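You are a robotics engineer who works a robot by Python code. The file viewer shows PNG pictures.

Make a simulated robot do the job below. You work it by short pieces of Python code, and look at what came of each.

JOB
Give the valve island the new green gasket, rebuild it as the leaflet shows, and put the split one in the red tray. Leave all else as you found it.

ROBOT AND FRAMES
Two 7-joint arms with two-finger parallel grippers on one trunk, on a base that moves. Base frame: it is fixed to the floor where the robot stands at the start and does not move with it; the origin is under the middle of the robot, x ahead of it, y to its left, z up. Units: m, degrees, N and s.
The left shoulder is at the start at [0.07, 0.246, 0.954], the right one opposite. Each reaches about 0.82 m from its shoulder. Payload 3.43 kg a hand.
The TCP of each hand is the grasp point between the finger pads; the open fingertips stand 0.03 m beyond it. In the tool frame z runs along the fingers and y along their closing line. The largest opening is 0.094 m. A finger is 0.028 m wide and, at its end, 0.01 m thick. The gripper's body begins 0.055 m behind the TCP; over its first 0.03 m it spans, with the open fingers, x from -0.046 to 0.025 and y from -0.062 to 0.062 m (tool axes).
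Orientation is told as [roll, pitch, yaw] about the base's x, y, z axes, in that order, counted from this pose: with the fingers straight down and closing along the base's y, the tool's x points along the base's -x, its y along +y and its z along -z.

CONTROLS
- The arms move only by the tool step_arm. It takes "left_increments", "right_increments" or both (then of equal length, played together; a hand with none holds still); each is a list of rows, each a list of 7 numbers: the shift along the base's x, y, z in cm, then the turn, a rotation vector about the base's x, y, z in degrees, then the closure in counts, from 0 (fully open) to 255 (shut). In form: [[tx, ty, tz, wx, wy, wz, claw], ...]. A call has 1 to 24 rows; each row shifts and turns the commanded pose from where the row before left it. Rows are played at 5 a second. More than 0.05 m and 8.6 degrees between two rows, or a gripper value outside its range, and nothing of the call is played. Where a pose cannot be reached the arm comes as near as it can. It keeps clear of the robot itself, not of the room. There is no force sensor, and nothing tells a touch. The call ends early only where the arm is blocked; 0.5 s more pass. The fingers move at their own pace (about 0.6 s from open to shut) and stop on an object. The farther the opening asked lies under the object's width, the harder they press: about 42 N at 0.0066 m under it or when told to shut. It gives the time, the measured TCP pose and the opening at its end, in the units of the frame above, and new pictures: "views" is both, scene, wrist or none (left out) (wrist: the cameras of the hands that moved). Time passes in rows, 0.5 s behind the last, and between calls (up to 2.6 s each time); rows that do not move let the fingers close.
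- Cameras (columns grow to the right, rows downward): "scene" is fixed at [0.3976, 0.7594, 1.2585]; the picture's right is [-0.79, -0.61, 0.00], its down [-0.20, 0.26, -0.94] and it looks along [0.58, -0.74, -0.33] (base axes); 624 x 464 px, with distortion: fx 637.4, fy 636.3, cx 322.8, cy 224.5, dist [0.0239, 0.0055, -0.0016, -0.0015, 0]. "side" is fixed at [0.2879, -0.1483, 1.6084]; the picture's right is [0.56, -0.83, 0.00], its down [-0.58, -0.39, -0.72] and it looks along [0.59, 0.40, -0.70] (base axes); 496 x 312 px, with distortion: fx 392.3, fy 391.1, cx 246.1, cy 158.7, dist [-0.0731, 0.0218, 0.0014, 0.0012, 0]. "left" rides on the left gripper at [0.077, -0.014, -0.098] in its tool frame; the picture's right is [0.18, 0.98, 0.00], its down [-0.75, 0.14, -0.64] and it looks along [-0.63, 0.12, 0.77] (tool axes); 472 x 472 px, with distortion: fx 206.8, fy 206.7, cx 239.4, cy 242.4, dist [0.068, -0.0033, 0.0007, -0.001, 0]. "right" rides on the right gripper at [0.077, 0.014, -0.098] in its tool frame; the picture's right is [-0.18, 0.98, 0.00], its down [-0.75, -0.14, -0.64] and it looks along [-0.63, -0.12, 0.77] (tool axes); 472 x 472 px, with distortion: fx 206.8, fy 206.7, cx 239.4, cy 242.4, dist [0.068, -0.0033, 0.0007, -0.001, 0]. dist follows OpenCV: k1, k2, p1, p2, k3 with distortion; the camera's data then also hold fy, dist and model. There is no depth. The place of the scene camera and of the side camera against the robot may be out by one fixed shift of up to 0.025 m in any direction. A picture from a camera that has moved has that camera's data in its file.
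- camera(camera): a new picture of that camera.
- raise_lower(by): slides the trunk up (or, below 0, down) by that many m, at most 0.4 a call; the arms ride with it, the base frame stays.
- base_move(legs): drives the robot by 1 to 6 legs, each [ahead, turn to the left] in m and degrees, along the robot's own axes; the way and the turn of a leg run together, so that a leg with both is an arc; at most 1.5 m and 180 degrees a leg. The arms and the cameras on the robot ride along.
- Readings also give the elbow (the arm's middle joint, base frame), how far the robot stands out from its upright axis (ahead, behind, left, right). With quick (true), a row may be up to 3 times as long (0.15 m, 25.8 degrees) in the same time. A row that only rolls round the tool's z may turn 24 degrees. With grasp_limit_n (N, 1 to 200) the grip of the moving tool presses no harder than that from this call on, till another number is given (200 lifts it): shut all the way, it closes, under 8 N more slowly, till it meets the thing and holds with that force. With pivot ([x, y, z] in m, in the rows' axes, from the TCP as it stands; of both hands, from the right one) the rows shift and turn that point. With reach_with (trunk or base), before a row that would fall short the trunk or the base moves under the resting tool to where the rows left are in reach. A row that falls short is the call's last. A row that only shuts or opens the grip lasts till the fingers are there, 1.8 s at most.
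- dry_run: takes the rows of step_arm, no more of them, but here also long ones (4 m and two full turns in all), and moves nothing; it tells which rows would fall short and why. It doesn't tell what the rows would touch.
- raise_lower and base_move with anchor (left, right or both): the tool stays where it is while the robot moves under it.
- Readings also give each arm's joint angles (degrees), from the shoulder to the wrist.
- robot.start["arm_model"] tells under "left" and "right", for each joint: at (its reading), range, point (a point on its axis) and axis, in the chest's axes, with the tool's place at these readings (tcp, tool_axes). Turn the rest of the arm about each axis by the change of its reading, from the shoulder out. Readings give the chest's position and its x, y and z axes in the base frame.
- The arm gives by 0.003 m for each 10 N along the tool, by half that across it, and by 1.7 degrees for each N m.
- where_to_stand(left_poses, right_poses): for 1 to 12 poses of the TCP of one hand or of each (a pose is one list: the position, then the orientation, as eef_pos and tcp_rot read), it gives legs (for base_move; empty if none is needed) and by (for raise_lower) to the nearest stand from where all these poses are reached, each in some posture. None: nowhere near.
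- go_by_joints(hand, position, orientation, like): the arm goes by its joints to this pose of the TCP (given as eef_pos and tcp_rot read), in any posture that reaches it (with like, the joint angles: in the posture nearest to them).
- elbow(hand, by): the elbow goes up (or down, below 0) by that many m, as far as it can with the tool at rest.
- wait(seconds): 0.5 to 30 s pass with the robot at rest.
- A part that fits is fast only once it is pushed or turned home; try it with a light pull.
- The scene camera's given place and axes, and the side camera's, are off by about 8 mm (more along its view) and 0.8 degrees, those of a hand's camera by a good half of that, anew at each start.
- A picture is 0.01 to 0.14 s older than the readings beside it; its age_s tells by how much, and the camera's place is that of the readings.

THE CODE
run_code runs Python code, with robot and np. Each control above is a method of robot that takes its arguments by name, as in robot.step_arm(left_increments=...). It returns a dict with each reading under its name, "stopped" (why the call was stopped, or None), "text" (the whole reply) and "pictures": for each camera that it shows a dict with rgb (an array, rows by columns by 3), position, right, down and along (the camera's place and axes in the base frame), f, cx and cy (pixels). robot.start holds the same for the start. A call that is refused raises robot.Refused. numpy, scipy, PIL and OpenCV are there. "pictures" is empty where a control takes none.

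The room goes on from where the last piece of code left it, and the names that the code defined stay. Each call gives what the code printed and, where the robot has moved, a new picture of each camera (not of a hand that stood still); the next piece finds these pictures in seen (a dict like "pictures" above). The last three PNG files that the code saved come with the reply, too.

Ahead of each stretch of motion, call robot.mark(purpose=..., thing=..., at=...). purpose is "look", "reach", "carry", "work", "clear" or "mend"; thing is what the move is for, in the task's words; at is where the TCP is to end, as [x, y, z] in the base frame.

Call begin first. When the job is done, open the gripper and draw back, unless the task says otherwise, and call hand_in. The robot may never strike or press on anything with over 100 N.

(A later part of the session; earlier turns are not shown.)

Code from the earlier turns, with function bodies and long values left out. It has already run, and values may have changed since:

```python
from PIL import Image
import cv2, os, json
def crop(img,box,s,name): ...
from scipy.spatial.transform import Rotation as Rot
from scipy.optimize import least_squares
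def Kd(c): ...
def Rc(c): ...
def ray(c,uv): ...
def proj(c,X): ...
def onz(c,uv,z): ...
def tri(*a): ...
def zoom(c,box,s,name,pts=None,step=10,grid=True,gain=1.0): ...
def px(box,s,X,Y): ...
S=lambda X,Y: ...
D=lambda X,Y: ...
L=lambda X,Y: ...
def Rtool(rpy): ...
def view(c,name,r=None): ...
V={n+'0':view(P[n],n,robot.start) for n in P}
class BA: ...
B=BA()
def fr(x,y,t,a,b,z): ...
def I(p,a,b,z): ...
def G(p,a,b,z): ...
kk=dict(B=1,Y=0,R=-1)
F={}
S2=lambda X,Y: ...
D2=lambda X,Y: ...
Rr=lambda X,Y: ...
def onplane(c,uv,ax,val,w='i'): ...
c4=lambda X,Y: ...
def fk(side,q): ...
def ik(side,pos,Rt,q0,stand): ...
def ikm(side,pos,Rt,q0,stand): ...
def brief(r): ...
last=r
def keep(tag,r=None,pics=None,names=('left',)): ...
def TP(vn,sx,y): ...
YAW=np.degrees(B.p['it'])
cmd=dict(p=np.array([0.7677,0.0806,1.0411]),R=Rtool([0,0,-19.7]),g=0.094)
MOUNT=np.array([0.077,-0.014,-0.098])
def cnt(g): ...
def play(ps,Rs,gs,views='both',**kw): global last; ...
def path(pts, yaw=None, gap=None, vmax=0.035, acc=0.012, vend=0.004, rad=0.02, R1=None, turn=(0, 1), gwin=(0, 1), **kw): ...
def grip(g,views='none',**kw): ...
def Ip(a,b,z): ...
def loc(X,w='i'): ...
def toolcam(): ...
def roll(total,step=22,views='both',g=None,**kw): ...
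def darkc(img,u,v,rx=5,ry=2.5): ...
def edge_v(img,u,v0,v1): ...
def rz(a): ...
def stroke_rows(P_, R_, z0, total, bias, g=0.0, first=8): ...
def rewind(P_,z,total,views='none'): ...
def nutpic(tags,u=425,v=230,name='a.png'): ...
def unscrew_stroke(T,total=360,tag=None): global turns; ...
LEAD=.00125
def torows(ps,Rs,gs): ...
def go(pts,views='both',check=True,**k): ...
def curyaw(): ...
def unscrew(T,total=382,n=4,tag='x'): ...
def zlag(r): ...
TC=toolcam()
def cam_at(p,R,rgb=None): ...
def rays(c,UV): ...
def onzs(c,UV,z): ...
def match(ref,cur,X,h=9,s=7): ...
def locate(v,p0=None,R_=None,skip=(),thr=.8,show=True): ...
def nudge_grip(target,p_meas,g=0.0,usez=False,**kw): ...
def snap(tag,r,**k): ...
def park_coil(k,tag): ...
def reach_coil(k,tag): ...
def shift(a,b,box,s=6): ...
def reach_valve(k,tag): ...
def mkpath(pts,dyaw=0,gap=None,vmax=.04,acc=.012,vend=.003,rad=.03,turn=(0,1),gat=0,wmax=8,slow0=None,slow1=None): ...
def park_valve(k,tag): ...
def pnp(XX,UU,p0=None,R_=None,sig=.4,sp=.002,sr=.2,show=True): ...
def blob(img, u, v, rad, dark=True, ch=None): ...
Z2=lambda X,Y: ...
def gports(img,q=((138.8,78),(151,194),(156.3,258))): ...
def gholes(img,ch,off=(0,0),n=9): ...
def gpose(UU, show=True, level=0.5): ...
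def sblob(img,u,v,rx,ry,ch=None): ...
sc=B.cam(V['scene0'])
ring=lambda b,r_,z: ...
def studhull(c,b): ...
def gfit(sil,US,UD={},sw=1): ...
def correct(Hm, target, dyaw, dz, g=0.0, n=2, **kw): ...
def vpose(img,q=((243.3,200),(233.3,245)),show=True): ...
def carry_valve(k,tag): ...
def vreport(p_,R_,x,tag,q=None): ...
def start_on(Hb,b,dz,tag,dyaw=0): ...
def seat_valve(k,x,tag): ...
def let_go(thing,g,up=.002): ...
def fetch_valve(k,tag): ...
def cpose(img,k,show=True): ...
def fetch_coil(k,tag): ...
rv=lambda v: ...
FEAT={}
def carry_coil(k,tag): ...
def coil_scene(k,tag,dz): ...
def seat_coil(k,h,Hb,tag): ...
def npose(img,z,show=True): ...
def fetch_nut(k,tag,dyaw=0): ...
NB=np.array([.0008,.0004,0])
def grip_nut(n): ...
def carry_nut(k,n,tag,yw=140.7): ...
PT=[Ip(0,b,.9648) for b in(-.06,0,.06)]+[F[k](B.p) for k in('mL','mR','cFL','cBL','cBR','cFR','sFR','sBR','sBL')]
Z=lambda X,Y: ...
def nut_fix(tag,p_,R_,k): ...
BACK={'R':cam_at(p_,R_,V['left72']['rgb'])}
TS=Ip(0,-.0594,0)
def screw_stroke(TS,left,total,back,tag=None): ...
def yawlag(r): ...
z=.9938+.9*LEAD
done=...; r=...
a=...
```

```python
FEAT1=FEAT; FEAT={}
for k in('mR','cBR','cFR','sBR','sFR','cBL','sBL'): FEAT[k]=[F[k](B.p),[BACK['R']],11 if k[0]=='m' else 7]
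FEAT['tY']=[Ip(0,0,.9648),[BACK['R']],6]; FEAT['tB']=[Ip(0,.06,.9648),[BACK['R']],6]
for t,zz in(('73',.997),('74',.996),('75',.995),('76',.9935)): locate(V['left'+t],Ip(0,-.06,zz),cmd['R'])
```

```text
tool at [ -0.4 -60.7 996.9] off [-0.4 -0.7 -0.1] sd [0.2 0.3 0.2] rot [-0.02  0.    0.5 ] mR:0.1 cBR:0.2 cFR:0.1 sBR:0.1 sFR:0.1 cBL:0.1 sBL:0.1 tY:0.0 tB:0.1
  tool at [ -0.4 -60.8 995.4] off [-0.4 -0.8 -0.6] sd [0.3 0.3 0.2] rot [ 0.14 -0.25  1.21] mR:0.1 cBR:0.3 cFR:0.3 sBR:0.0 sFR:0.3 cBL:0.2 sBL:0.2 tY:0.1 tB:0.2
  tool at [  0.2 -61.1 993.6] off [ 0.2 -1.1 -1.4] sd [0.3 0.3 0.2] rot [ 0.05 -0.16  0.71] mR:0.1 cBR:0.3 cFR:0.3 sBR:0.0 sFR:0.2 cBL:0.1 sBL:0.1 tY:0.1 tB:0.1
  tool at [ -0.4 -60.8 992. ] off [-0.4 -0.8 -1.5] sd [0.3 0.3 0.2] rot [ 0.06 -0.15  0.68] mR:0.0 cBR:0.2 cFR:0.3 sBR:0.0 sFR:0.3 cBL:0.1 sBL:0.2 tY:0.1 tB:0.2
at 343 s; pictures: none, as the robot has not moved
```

```python
r=roll(-15,step=8,views='both'); keep('77',pics=r['pictures'],names=('left','scene')); brief(r)
print(np.round([edge_v(V['scene77']['rgb'],u,236,243) for u in range(424,433)],2))
locate(V['left77'],Ip(0,-.06,.9925),cmd['R'])
Image.fromarray(np.hstack([cv2.resize(V[t]['rgb'][186:238,212:264],None,fx=12,fy=12,interpolation=cv2.INTER_CUBIC) for t in('left76','left77')])).save('a.png')
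```

```text
t 344.0 rows 2 cmd(loc) [ -0.  -59.4 993.5] err mm [-0.3  1.  -1.7] rot [-0.1 -0.1  0.8] gap 0.0242 camerr [ 1.1  2.7 -3.7] chest 1.214
t 344.0 stopped None L [0.7805, 0.078, 0.9918] [0.0, 0.1, 126.5] gap 0.0242 q [117.8, 54.3, 49.3, 99.0, -52.1, -83.9, -153.0] chest [0.1911, -0.0325, 1.2144]
[239.72 239.75 239.6  239.8  239.52 239.6  239.18 239.15 238.86]
  tool at [ -0.3 -60.3 991.9] off [-0.3 -0.3 -0.6] sd [0.3 0.3 0.3] rot [-0.04  0.08  1.37] mR:0.1 cBR:0.3 cFR:0.0 sBR:0.3 sFR:0.1 cBL:0.1 sBL:0.2 tY:0.1
at 344 s; pictures: scene, left, side, a.png
```

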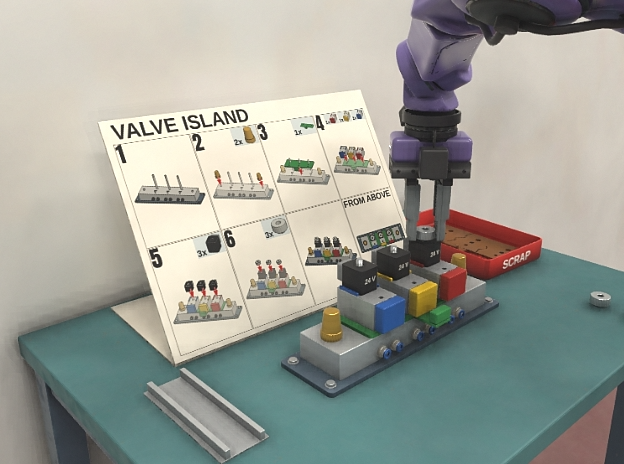

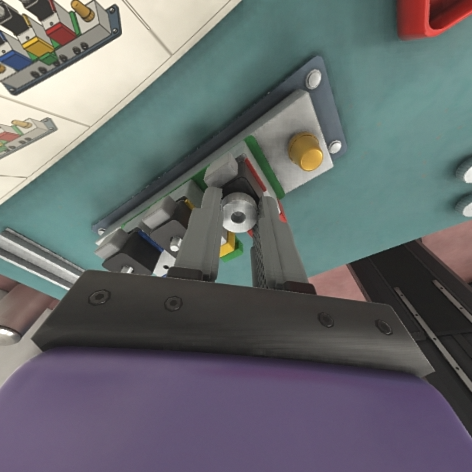

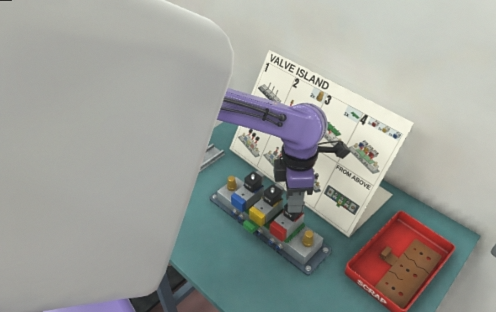

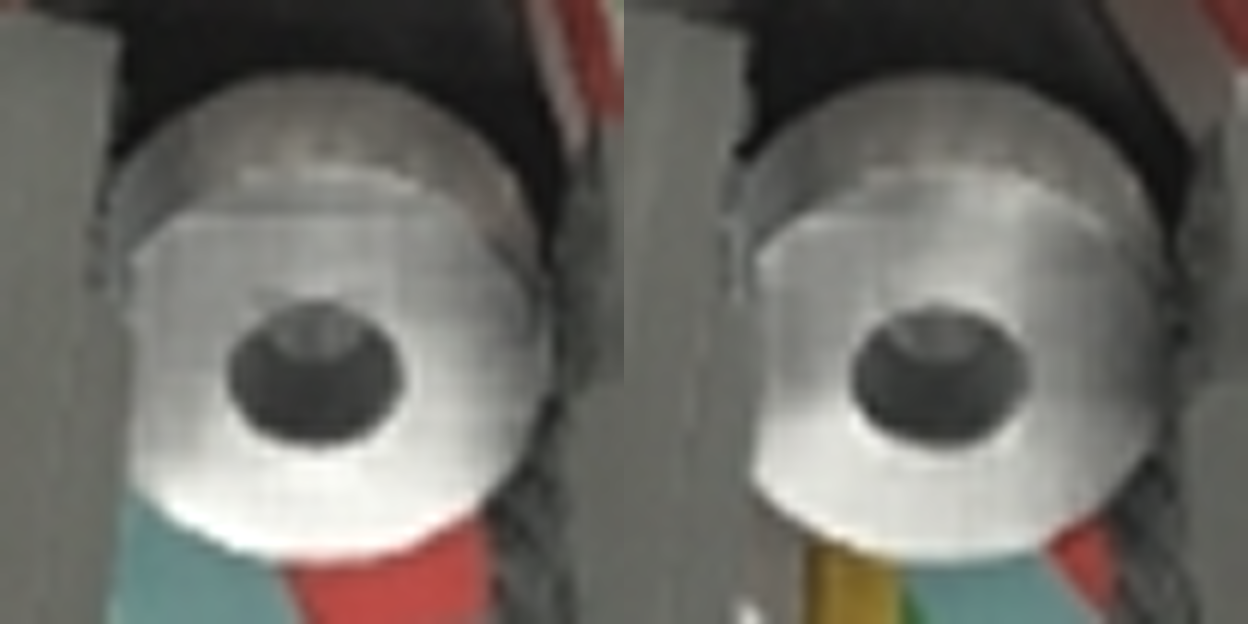

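```python
def pull_check(thing,z0):
    robot.mark(purpose='work',thing=thing,at=[*cmd['p'][:2],z0+.0045])
    p=cmd['p'].copy(); p[2]=z0+.0045
    r=play([p],[cmd['R']],[0],views='wrist'); lag=zlag(r)+.0013; print('  pull lag mm',round(lag*1000,1)); return lag
lag=pull_check('nut of the red valve',.9935); assert lag<-.0025
let_go('nut of the red valve',.036,up=-.002)
n=fetch_nut('Y','78',dyaw=(YAW-curyaw())%360); brief(last)
zoom(V['left78'],(180,160,300,260),7,'a.png')
```

```text
t 344.6 rows 1 cmd(loc) [ -0.  -59.4 998. ] err mm [-0.3  1.  -6.2] rot [0.  0.  0.4] gap 0.0245 camerr [ 0.5  2.  -8.2] chest 1.215
  pull lag mm -5.4
t 345.4 rows 2 cmd(loc) [ -0.  -59.4 996. ] err mm [-0.5  0.8 -2.2] rot [ 0.  0. -0.] gap 0.0366 chest 1.215
t 349.6 rows 19 cmd(loc) [-150.  -260.   886.8] err mm [-2.8 -0.8 -2.6] rot [-0.1  0.   0.1] gap 0.0420 camerr [-2.1  0.7 -4.9] chest 1.214
  hand z 0.885
  nut hole px [237.77 218.41] in tool [-2.15 -0.2  22.05]
t 349.6 stopped None L [0.5976, -0.0976, 0.8842] [-0.1, 0.0, -9.2] gap 0.042 q [132.6, -15.5, 20.5, 111.9, -9.5, -22.6, 55.6] chest [0.1914, -0.0333, 1.2137]
at 350 s; pictures: scene, left, side, a.png
```

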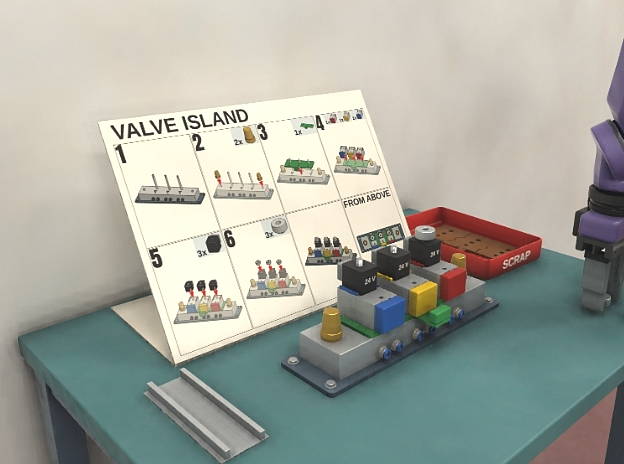

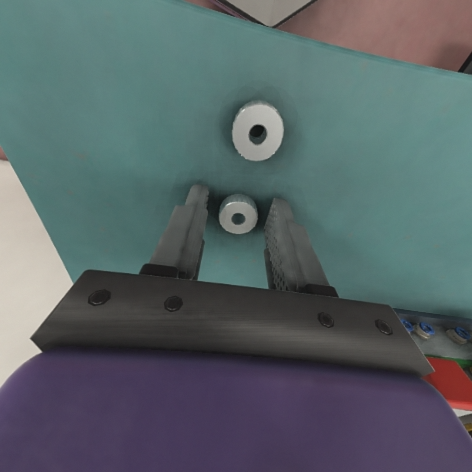

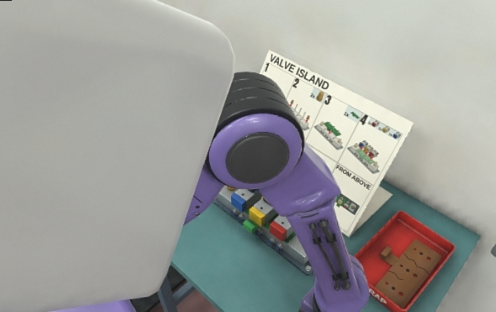

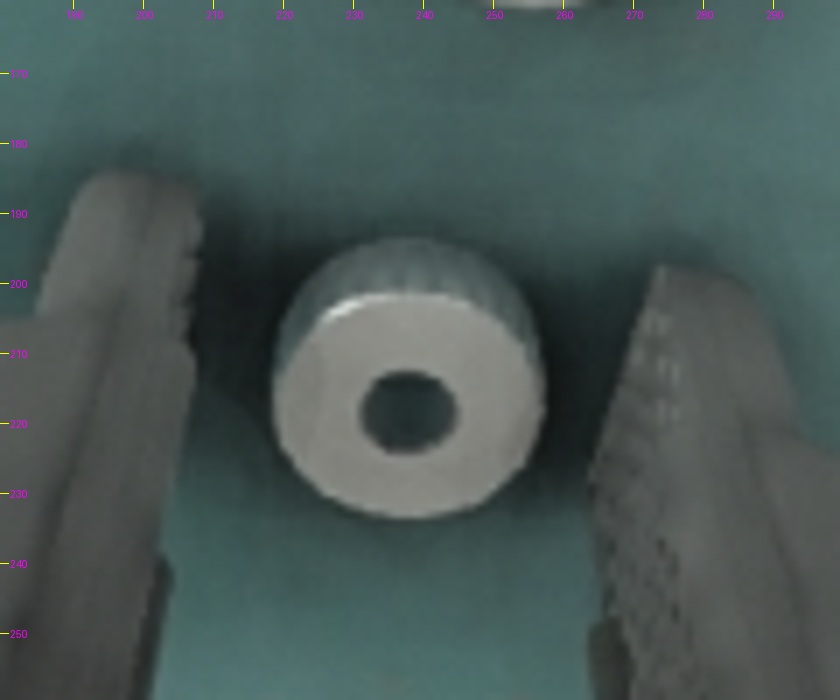

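```python
def grip_nut(n):
    d=cmd['R']@(np.array([n[0],n[1],0])+NB); dz=0 if .0205<n[2]<.0238 else .0225-n[2]; d[2]=dz
    r=play([cmd['p']+d]*2,[cmd['R']]*2,[cmd['g'],0],views='wrist',grasp_limit_n=30) if np.linalg.norm(d)>.0007 else grip(0.0,views='wrist',grasp_limit_n=30)
    assert .023<r['left_finger_gap']<.027
    z=(r['left_eef_pos'][2]+.0013+(r['pictures']['left']['position']-cmd['R']@MOUNT)[2]+.0027)/2-.863; z=(z+n[2]+dz)/2
    return npose(r['pictures']['left']['rgb'],z)+NB
def nut_fix(tag,p_,R_,k,zin):
    img=V['left'+tag]['rgb']; u=blob(img,238,216,9); u=blob(img,*u,9)-(proj(TC,[-.0008,-.0004,.0235])[0]-proj(TC,[0,0,.0235])[0])
    cc=cam_at(p_,R_); X0=onz(cc,u,p_[2]-zin); us=proj(sc,X0)[0]+[.22,.38]
    m=sblob(V['scene'+tag]['rgb'],*us,5,2.6); m=sblob(V['scene'+tag]['rgb'],*m,4.6,2.4); m=m+[.4,0]
    def f(X): return np.r_[(proj(cc,X)[0]-u)/.5,(proj(sc,X)[0]+[.22,.38]-m)/np.array([.6,.35]),(X[2]-X0[2])/.001]
    r=least_squares(f,X0,x_scale=.001); print('  nut top: hand only',(loc(X0)*1000).round(1),'scene seen minus expected',(m-us).round(2),'both',(loc(r.x)*1000).round(1)); return r.x
n=grip_nut(n)
carry_nut('Y',n,'79')
p_,R_=locate(V['left79'],skip=['tY']); N=nut_fix('79',p_,R_,'Y',n[2])
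cc=cam_at(p_,R_)
zoom(V['left79'],(100,40,440,260),4.4,'a.png',pts=proj(cc,PT)); nutpic(['14','79'],393,238,name='b.png')
```

```text
t 350.7 rows 2 cmd(loc) [-148.6 -259.8  886.8] err mm [-1.9  0.  -1.8] rot [ 0.  0. -0.] gap 0.0246 camerr [-1.7 -1.5 -3.1] chest 1.214
  nut hole px [237.78 216.51] in tool [-1.08 -0.39 22.7 ]
t 354.3 rows 16 cmd(loc) [   0.2   -0.1 1006. ] err mm [-0.   0.3 -0.6] rot [0.1 0.1 0.3] gap 0.0246 camerr [-0.4  1.6 -3. ] chest 1.213
t 354.3 stopped None L [0.7906, 0.1357, 1.0054] [0.0, -0.1, 141.0] gap 0.0246 q [138.0, -5.0, -22.0, 98.8, 39.7, -52.9, 142.2] chest [0.1916, -0.0331, 1.2134]
  tool at [   0.4   -1.8 1005.3] off [ 0.2 -1.7 -0.7] sd [0.4 0.6 0.4] rot [ 0.27 -0.07  0.22] cFR:0.7 sBR:0.3 sBL:0.1 tB:0.2
  nut top: hand only [  0.4  -1.5 982.6] scene seen minus expected [-0.47 -0.64] both [  0.9  -1.7 983.2]
at 354 s; pictures: scene, left, side, a.png, b.png
```

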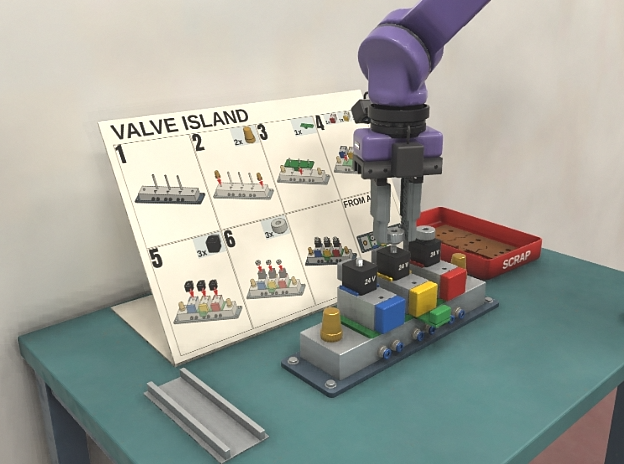

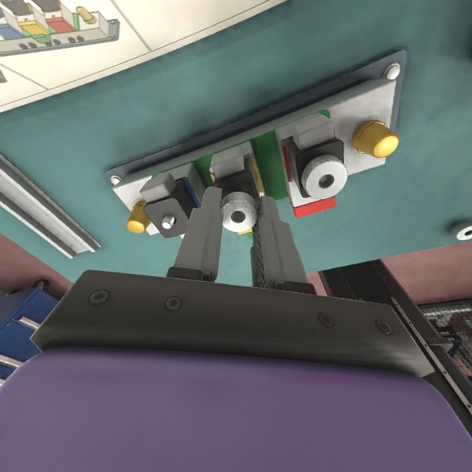

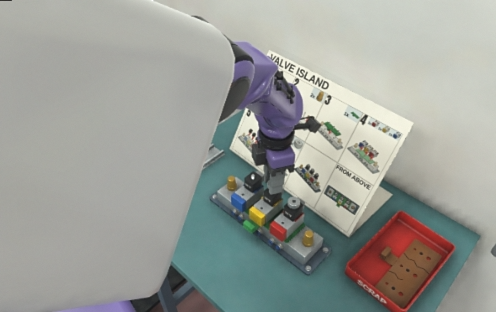

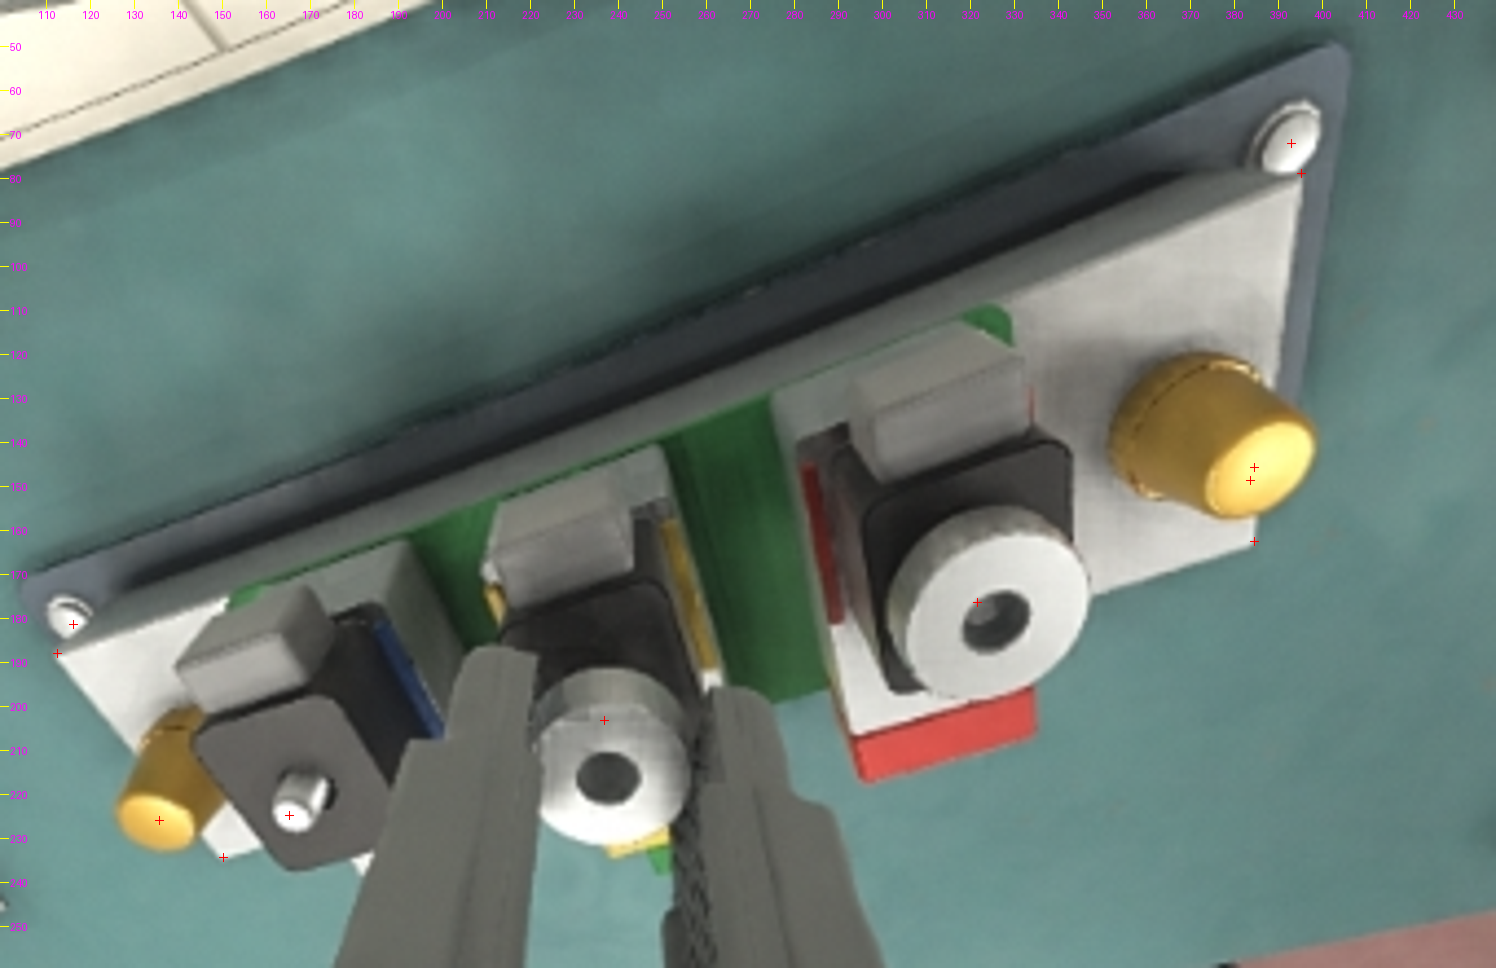

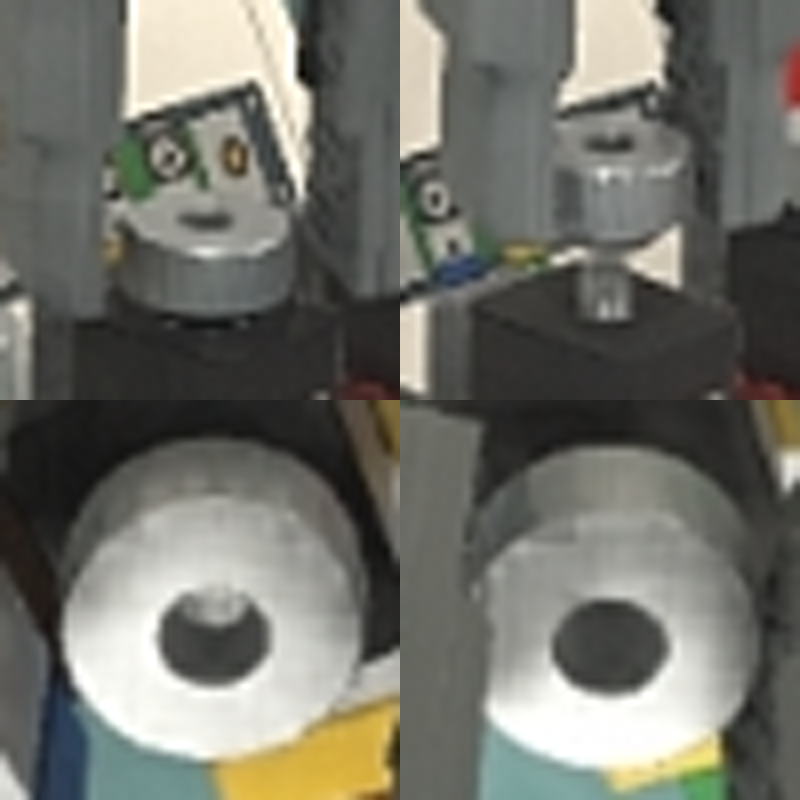

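```python
Z=lambda X,Y:px((100,40),4.4,X,Y)
XX=[Ip(0,.06,.9648),Ip(0,-.06,.971)]+[F[k](B.p) for k in('mR','mL','cBR','cFR','cBL','cFL','sBR','sBL')]
UU=[Z(293,817),blob(V['left79']['rgb'],*Z(995,621),10),Z(1261,468),Z(157,821),Z(1302,175),Z(1256,546),Z(54,652),Z(223,858),Z(1291,138),Z(69,617)]
p_,R_=pnp(XX,UU,sig=[.4,.4,.5,.5,.8,.8,.8,.8,1,1.5]); N=nut_fix('79',p_,R_,'Y',n[2]); BACK['Y']=cam_at(p_,R_,V['left79']['rgb'])
```

```text
at [   0.6   -1.  1004.7] off [ 0.3 -0.9 -1.3] sd [0.3 0.3 0.3] rot [0.1  0.09 0.35] res [[-0.3, 0.1], [0.1, -0.3], [-0.7, 0.0], [0.4, 0.1], [0.6, -0.2], [-0.1, -0.8], [0.3, 0.4], [-0.3, 0.1], [0.6, 1.3], [0.4, 1.5]]
  nut top: hand only [  0.6  -0.8 982. ] scene seen minus expected [ 0.01 -1.2 ] both [  1.2  -1.1 983.1]
at 354 s; pictures: none, as the robot has not moved
```

```python
def nut_h(k,tag,guess):
    u0=proj(sc,Ip(0,kk[k]*.06,.971))[0]+[.22,.38]; m0=sblob(V['scene0']['rgb'],*u0,5,2.6)
    u1=proj(sc,Ip(0,kk[k]*.06,.971+guess))[0]+[.22,.38]; m=sblob(V['scene'+tag]['rgb'],*u1,5,2.6); m=sblob(V['scene'+tag]['rgb'],*m,4.6,2.4)
    per=(proj(sc,Ip(0,kk[k]*.06,.971))[0]-proj(sc,Ip(0,kk[k]*.06,.972))[0])[1]; hh=(m0[1]-m[1])/per; print('  nut above its home by mm',round(hh,2)); return hh
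for t,g in(('73',.005),('74',.004),('75',.001),('77',0)): nut_h('R',t,g)
robot.mark(purpose='work',thing='nut of the yellow valve',at=Ip(0,0,.993).tolist())
r=start_on(Ip(.001,-.001,.983),0,-.0095,'80'); h0=nut_h('Y','80',.005); assert h0<6.2
TS=Ip(-.0003,.0008,0)
r=play(*stroke_rows(TS,cmd['R'],cmd['p'][2]-.0005,-368,0)); brief(r); keep('81',pics=r['pictures'],names=('left','scene')); nut_h('Y','81',.0038)
nutpic(['79','80','81'],393,238,name='b.png')
```

```text
nut above its home by mm 5.06
  nut above its home by mm 4.19
  nut above its home by mm 1.45
  nut above its home by mm 0.09
t 355.4 rows 4 cmd(loc) [ -0.8   0.9 996.5] err mm [-1.7 -0.3  1.4] rot [ 0.  -0.1  0.3] gap 0.0246 camerr [-0.7  1.3 -0.1] chest 1.214
  z lag 2.4
  nut above its home by mm 5.11
t 359.3 rows 17 cmd(loc) [ -0.3   0.8 996. ] err mm [-3.   0.   0.6] rot [-0.1 -0.1  0.7] gap 0.0245 camerr [-1.2  2.3 -0.6] chest 1.213
t 359.3 stopped None L [0.7872, 0.1365, 0.9966] [0.0, 0.2, 133.4] gap 0.0245 q [127.2, 59.6, 38.7, 99.1, -50.5, -82.8, -154.7] chest [0.1916, -0.0326, 1.2133]
  nut above its home by mm 3.96
at 359 s; pictures: scene, left, side, b.png
```

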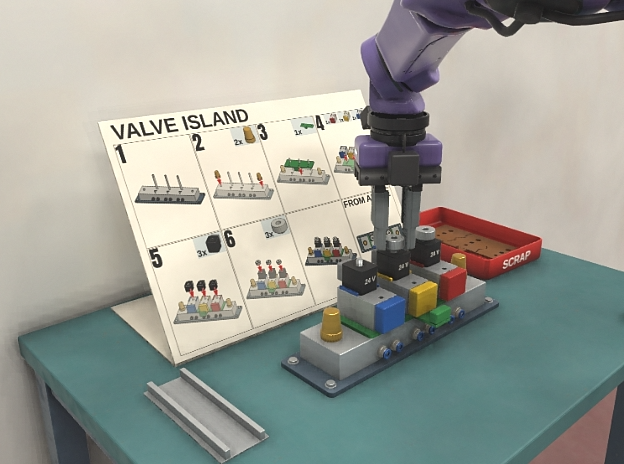

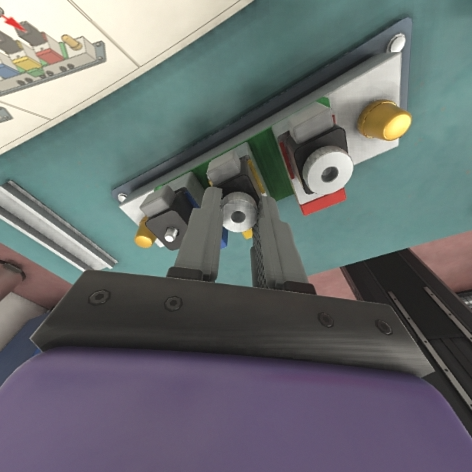

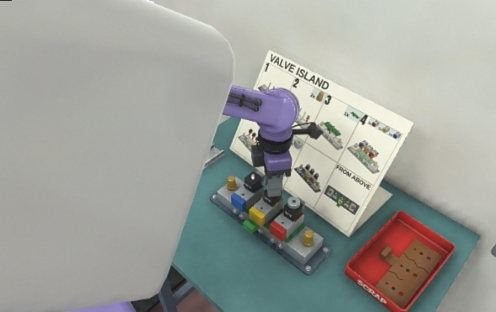

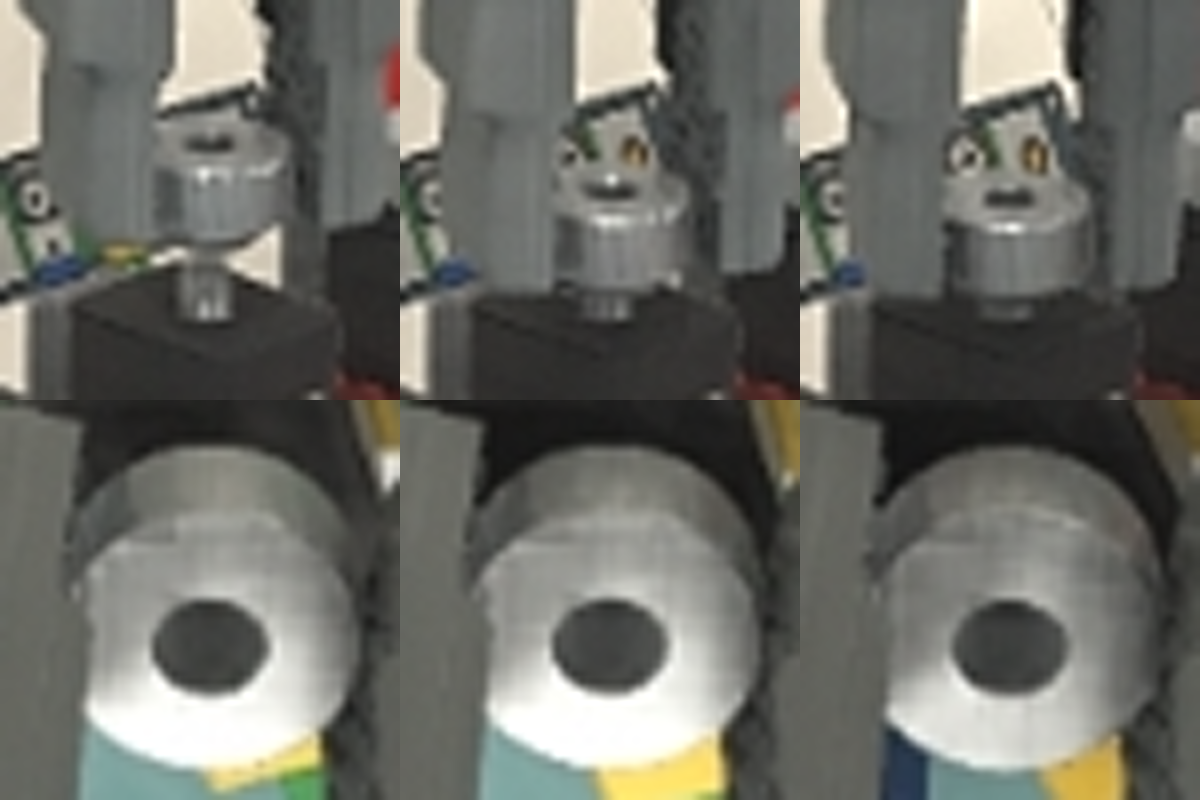

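```python
def run_home(k,TS,tag,S_=385):
    screw_stroke(TS,3.0,S_,S_); screw_stroke(TS,1.93,S_,S_)
    z=.9938+.86*LEAD
    rewind(TS,z,S_); r=grip(0.0)
    r=play(*stroke_rows(TS,cmd['R'],z,-(S_-30),-.0014),views='none'); gs=[r['left_finger_gap']]; ls=[yawlag(r)]
    for i in range(2):
        r=roll(-15,step=8,views='both' if i else 'none'); gs.append(r['left_finger_gap']); ls.append(yawlag(r))
    keep(tag,pics=r['pictures'],names=('left','scene')); brief(r); print('gaps',gs,'lags',np.round(ls,1)); return nut_h(k,tag,0)
run_home('Y',TS,'83')
a=np.hstack([cv2.resize(V[k]['rgb'][229:262,376:411],None,fx=14,fy=14,interpolation=cv2.INTER_CUBIC) for k in('scene1','scene14','scene83')]); Image.fromarray(a).save('b.png')
for k in('scene0','scene14','scene83'): print(k,np.round([edge_v(V[k]['rgb'],u,248,255) for u in range(388,401)],2))
```

```text
t 364.1 rows 20 cmd(loc) [ -0.3   0.8 997.6] err mm [-1.1  0.1 -2.4] rot [ 0.  -0.2  0.4] gap 0.0336 chest 1.214
t 365.7 rows 1 cmd(loc) [ -0.3   0.8 997.6] err mm [-1.6 -0.2 -2.6] rot [-0.  -0.1  0.4] gap 0.0242 chest 1.214
t 369.7 rows 17 cmd(loc) [ -0.3   0.8 996.2] err mm [-0.6  1.2 -3.4] rot [-0.1 -0.1 -0.1] gap 0.0242 chest 1.212
t 374.9 rows 20 cmd(loc) [ -0.3   0.8 996.2] err mm [-0.8  1.  -3.2] rot [-0.1  0.1  0.2] gap 0.0342 chest 1.212
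t 376.1 rows 1 cmd(loc) [ -0.3   0.8 996.2] err mm [-0.6  0.9 -3.4] rot [-0.1  0.2  0.2] gap 0.0244 chest 1.212
t 380.1 rows 17 cmd(loc) [ -0.3   0.8 994.8] err mm [ 0.1 -0.1 -1.5] rot [-0.1  0.   0.4] gap 0.0244 chest 1.212
t 384.8 rows 20 cmd(loc) [ -0.3   0.8 994.9] err mm [-1.9  0.1 -2.4] rot [-0.1  0.1  0.4] gap 0.0333 chest 1.212
t 386.4 rows 1 cmd(loc) [ -0.3   0.8 994.9] err mm [-1.6  0.1 -2.7] rot [-0.   0.2  0.4] gap 0.0247 chest 1.213
t 390.2 rows 16 cmd(loc) [ -0.3   0.8 993.5] err mm [-1.4 -0.6 -1.7] rot [0.1 0.2 1.3] gap 0.0245 chest 1.213
t 391.2 rows 2 cmd(loc) [ -0.3   0.8 993.5] err mm [-1.5 -0.2 -1.7] rot [0.2 0.1 0.8] gap 0.0251 chest 1.213
t 392.0 rows 2 cmd(loc) [ -0.3   0.8 993.5] err mm [-1.2 -0.1 -1.7] rot [0.2 0.1 1.1] gap 0.0247 camerr [-0.   3.3 -3.5] chest 1.213
t 392.0 stopped None L [0.789, 0.1364, 0.9918] [-0.1, -0.2, 133.8] gap 0.0247 q [125.0, 60.0, 40.6, 98.8, -51.4, -83.5, -153.7] chest [0.1903, -0.0314, 1.2128]
gaps [0.0245, 0.0251, 0.0247] lags [1.3 0.8 1.1]
  nut above its home by mm 0.21
scene0 [251.27 251.62 251.66 251.47 251.63 251.53 251.15 251.47 251.46 251.68 251.95 251.09 251.04]
scene14 [251.56 251.75 251.75 251.5  251.6  251.55 251.24 251.51 251.53 251.91 252.19 251.28 251.51]
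scene83 [251.32 252.27 251.74 251.57 251.7  251.51 251.65 251.67 251.6  252.11 252.21 251.26 251.31]
at 392 s; pictures: scene, left, side, b.png
```

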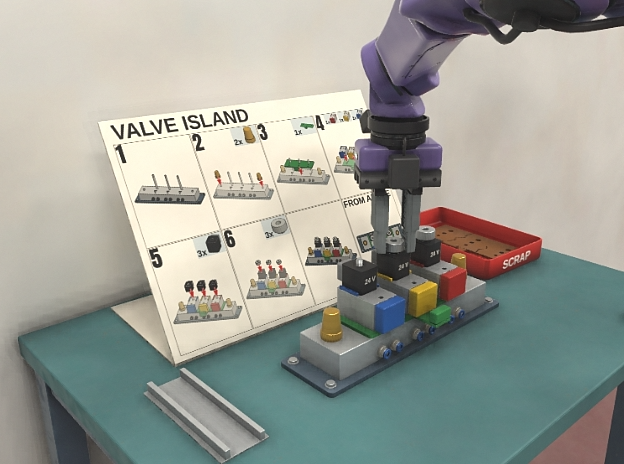

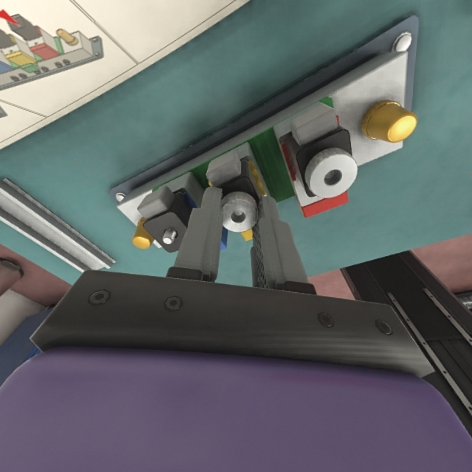

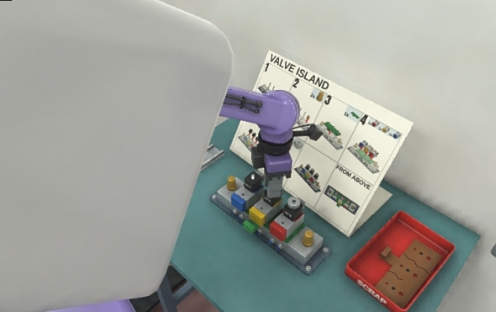

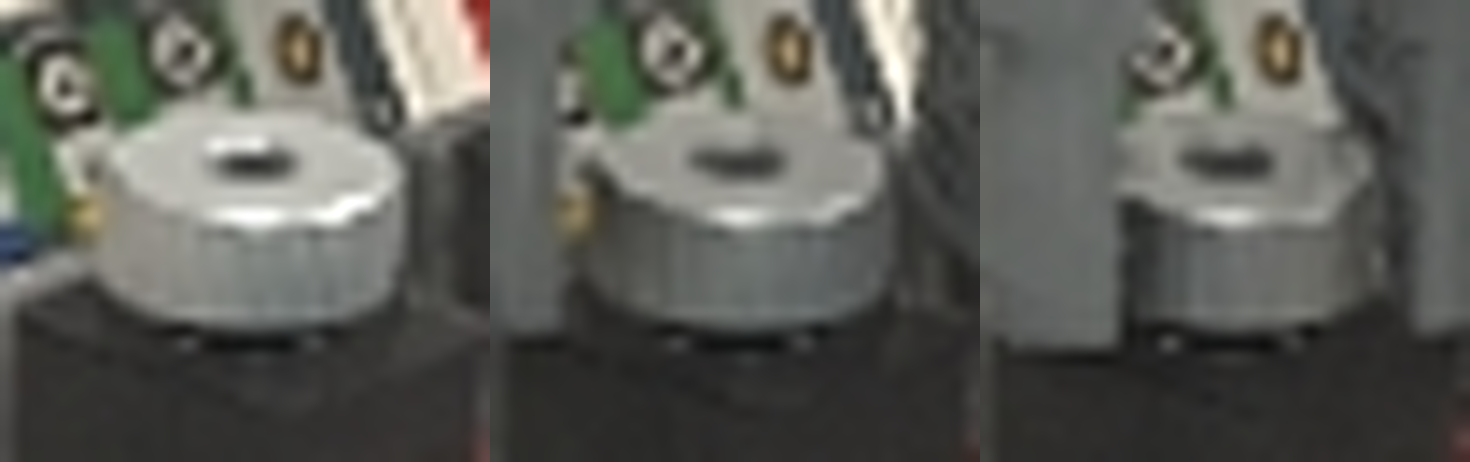

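```python
lag=pull_check('nut of the yellow valve',.9935); assert lag<-.0025
let_go('nut of the yellow valve',.036,up=-.002)
n=fetch_nut('B','84',dyaw=(YAW-curyaw())%360); assert abs(n[0])<.005 and abs(n[1])<.005
n=grip_nut(n)
carry_nut('B',n,'85')
cc=cam_at(cmd['p'],cmd['R'])
zoom(V['left85'],(140,20,472,260),4.4,'a.png',pts=proj(cc,PT)); nutpic(['17','85'],359,250,name='b.png')
```

```text
t 392.6 rows 1 cmd(loc) [ -0.3   0.8 998. ] err mm [-1.2 -0.1 -6.2] rot [0.1 0.1 0.8] gap 0.0245 camerr [ 0.2  2.8 -7.7] chest 1.213
  pull lag mm -5.1
t 393.5 rows 2 cmd(loc) [ -0.3   0.8 996. ] err mm [-1.5 -0.3 -2.9] rot [0.1 0.1 0.5] gap 0.0368 chest 1.214
t 398.3 rows 20 cmd(loc) [-200.  -260.   886.8] err mm [-0.6  1.2 -0.6] rot [0.1 0.1 0.3] gap 0.0428 camerr [-0.5  0.2 -1.9] chest 1.214
  hand z 0.8876
  nut hole px [237.44 214.46] in tool [-0.69 -0.71 24.55]
t 399.4 rows 2 cmd(loc) [-200.1 -260.3  884.8] err mm [-1.3 -0.1 -2. ] rot [0.1 0.1 0.3] gap 0.0246 camerr [-0.9 -0.3 -3.2] chest 1.214
  nut hole px [237.69 218.22] in tool [-1.85 -0.31 21.8 ]
t 403.5 rows 18 cmd(loc) [   1.    59.6 1005.1] err mm [-1.9  0.2 -2. ] rot [0.3 0.  0.4] gap 0.0246 camerr [ 0.   2.3 -5.6] chest 1.214
t 403.5 stopped None L [0.799, 0.1944, 1.0031] [-0.2, -0.2, 141.1] gap 0.0246 q [141.5, 12.4, -18.0, 96.5, 15.5, -50.6, 150.9] chest [0.1907, -0.0323, 1.2135]
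at 404 s; pictures: scene, left, side, a.png, b.png
```

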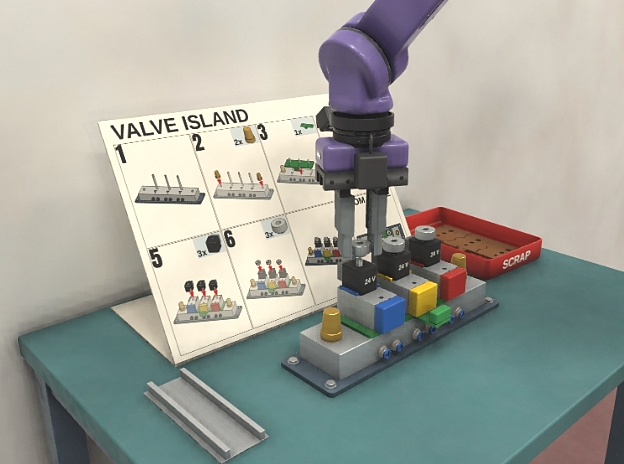

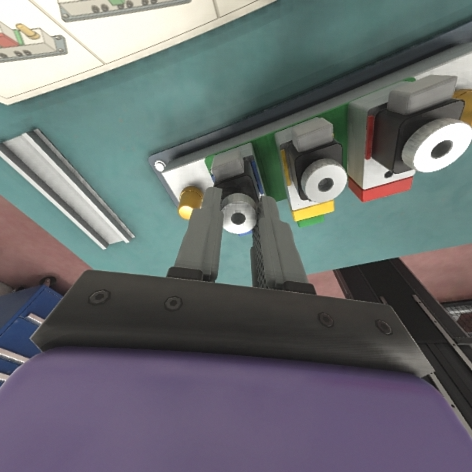

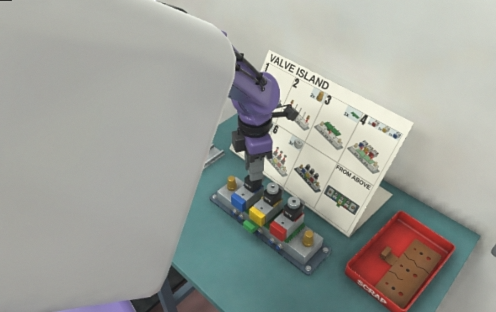

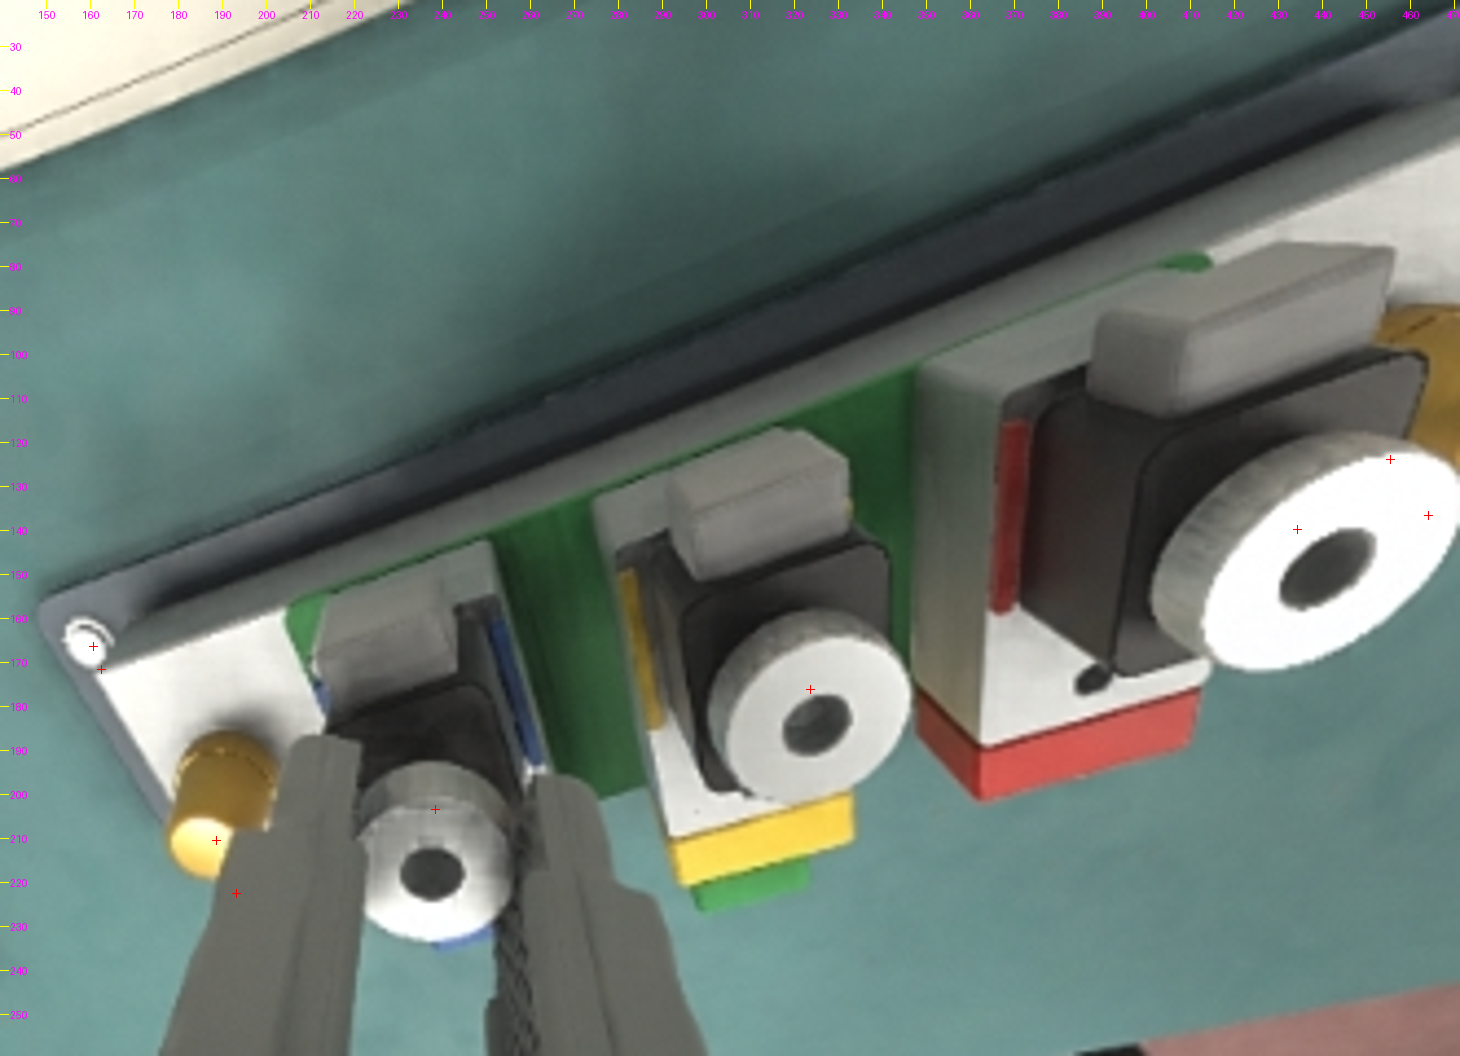

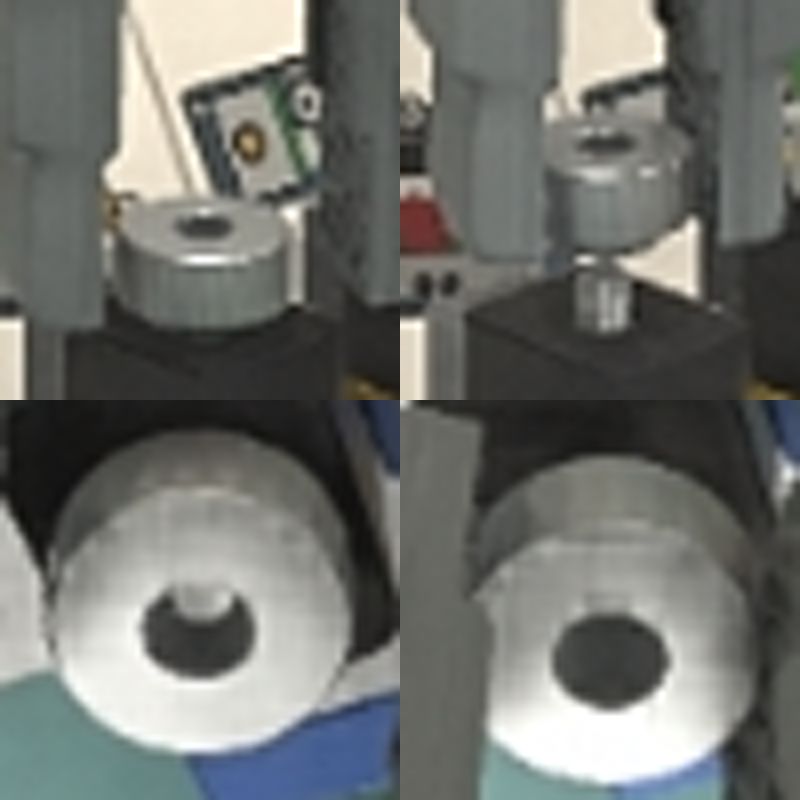

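```python
Z=lambda X,Y:px((140,20),4.4,X,Y); img=V['left85']['rgb']
XX=[Ip(0,0,.971),Ip(0,-.06,.971)]+[F[k](B.p) for k in('mL','cBL','sBL','hR')]
UU=[blob(img,*Z(817,724),10),blob(img,*Z(1327,569),14),Z(211,847),Z(96,672),Z(87,644),Z(1094,680)]
p_,R_=pnp(XX,UU,sig=[.4,.5,.8,.8,1.5,1.0]); N=nut_fix('85',p_,R_,'B',n[2])
```

```text
at [   2.1   58.  1003.3] off [ 1.1 -1.6 -1.8] sd [0.4 0.3 0.5] rot [0.18 0.07 0.45] res [[0.1, -0.0], [-0.2, -0.3], [-0.0, 0.2], [-0.0, 0.6], [0.3, 1.5], [0.3, 0.1]]
  nut top: hand only [  1.3  58.4 981.5] scene seen minus expected [ 0.24 -1.49] both [  2.1  58.  982.8]
at 404 s; pictures: none, as the robot has not moved
```

```python
robot.mark(purpose='work',thing='nut of the blue valve',at=Ip(0,.06,.993).tolist())
r=start_on(Ip(.0018,.0582,.9828),.06,-.0092,'86'); h0=nut_h('B','86',.005); assert h0<6.2
TS=Ip(-.0003,.0608,0)
r=play(*stroke_rows(TS,cmd['R'],cmd['p'][2]-.0005,-364,0)); brief(r); keep('87',pics=r['pictures'],names=('left','scene')); nut_h('B','87',.0038)
nutpic(['85','86','87'],359,250,name='b.png')
```

```text
t 405.1 rows 4 cmd(loc) [ -0.8  61.4 995.9] err mm [ 0.6 -1.2 -0.6] rot [ 0.3 -0.3  0.5] gap 0.0243 camerr [-0.5  0.6 -2.1] chest 1.214
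  z lag 0.5
  nut above its home by mm 5.42
t 409.1 rows 17 cmd(loc) [ -0.3  60.8 995.4] err mm [-1.8  0.  -0.8] rot [-0.1  0.1  0.5] gap 0.0243 camerr [ 0.9  2.6 -3.3] chest 1.215
t 409.1 stopped None L [0.7981, 0.1957, 0.9946] [0.1, 0.0, 137.2] gap 0.0243 q [125.6, 68.8, 41.9, 96.8, -53.3, -88.7, -155.7] chest [0.1918, -0.0327, 1.2149]
  nut above its home by mm 3.76
at 409 s; pictures: scene, left, side, b.png
```

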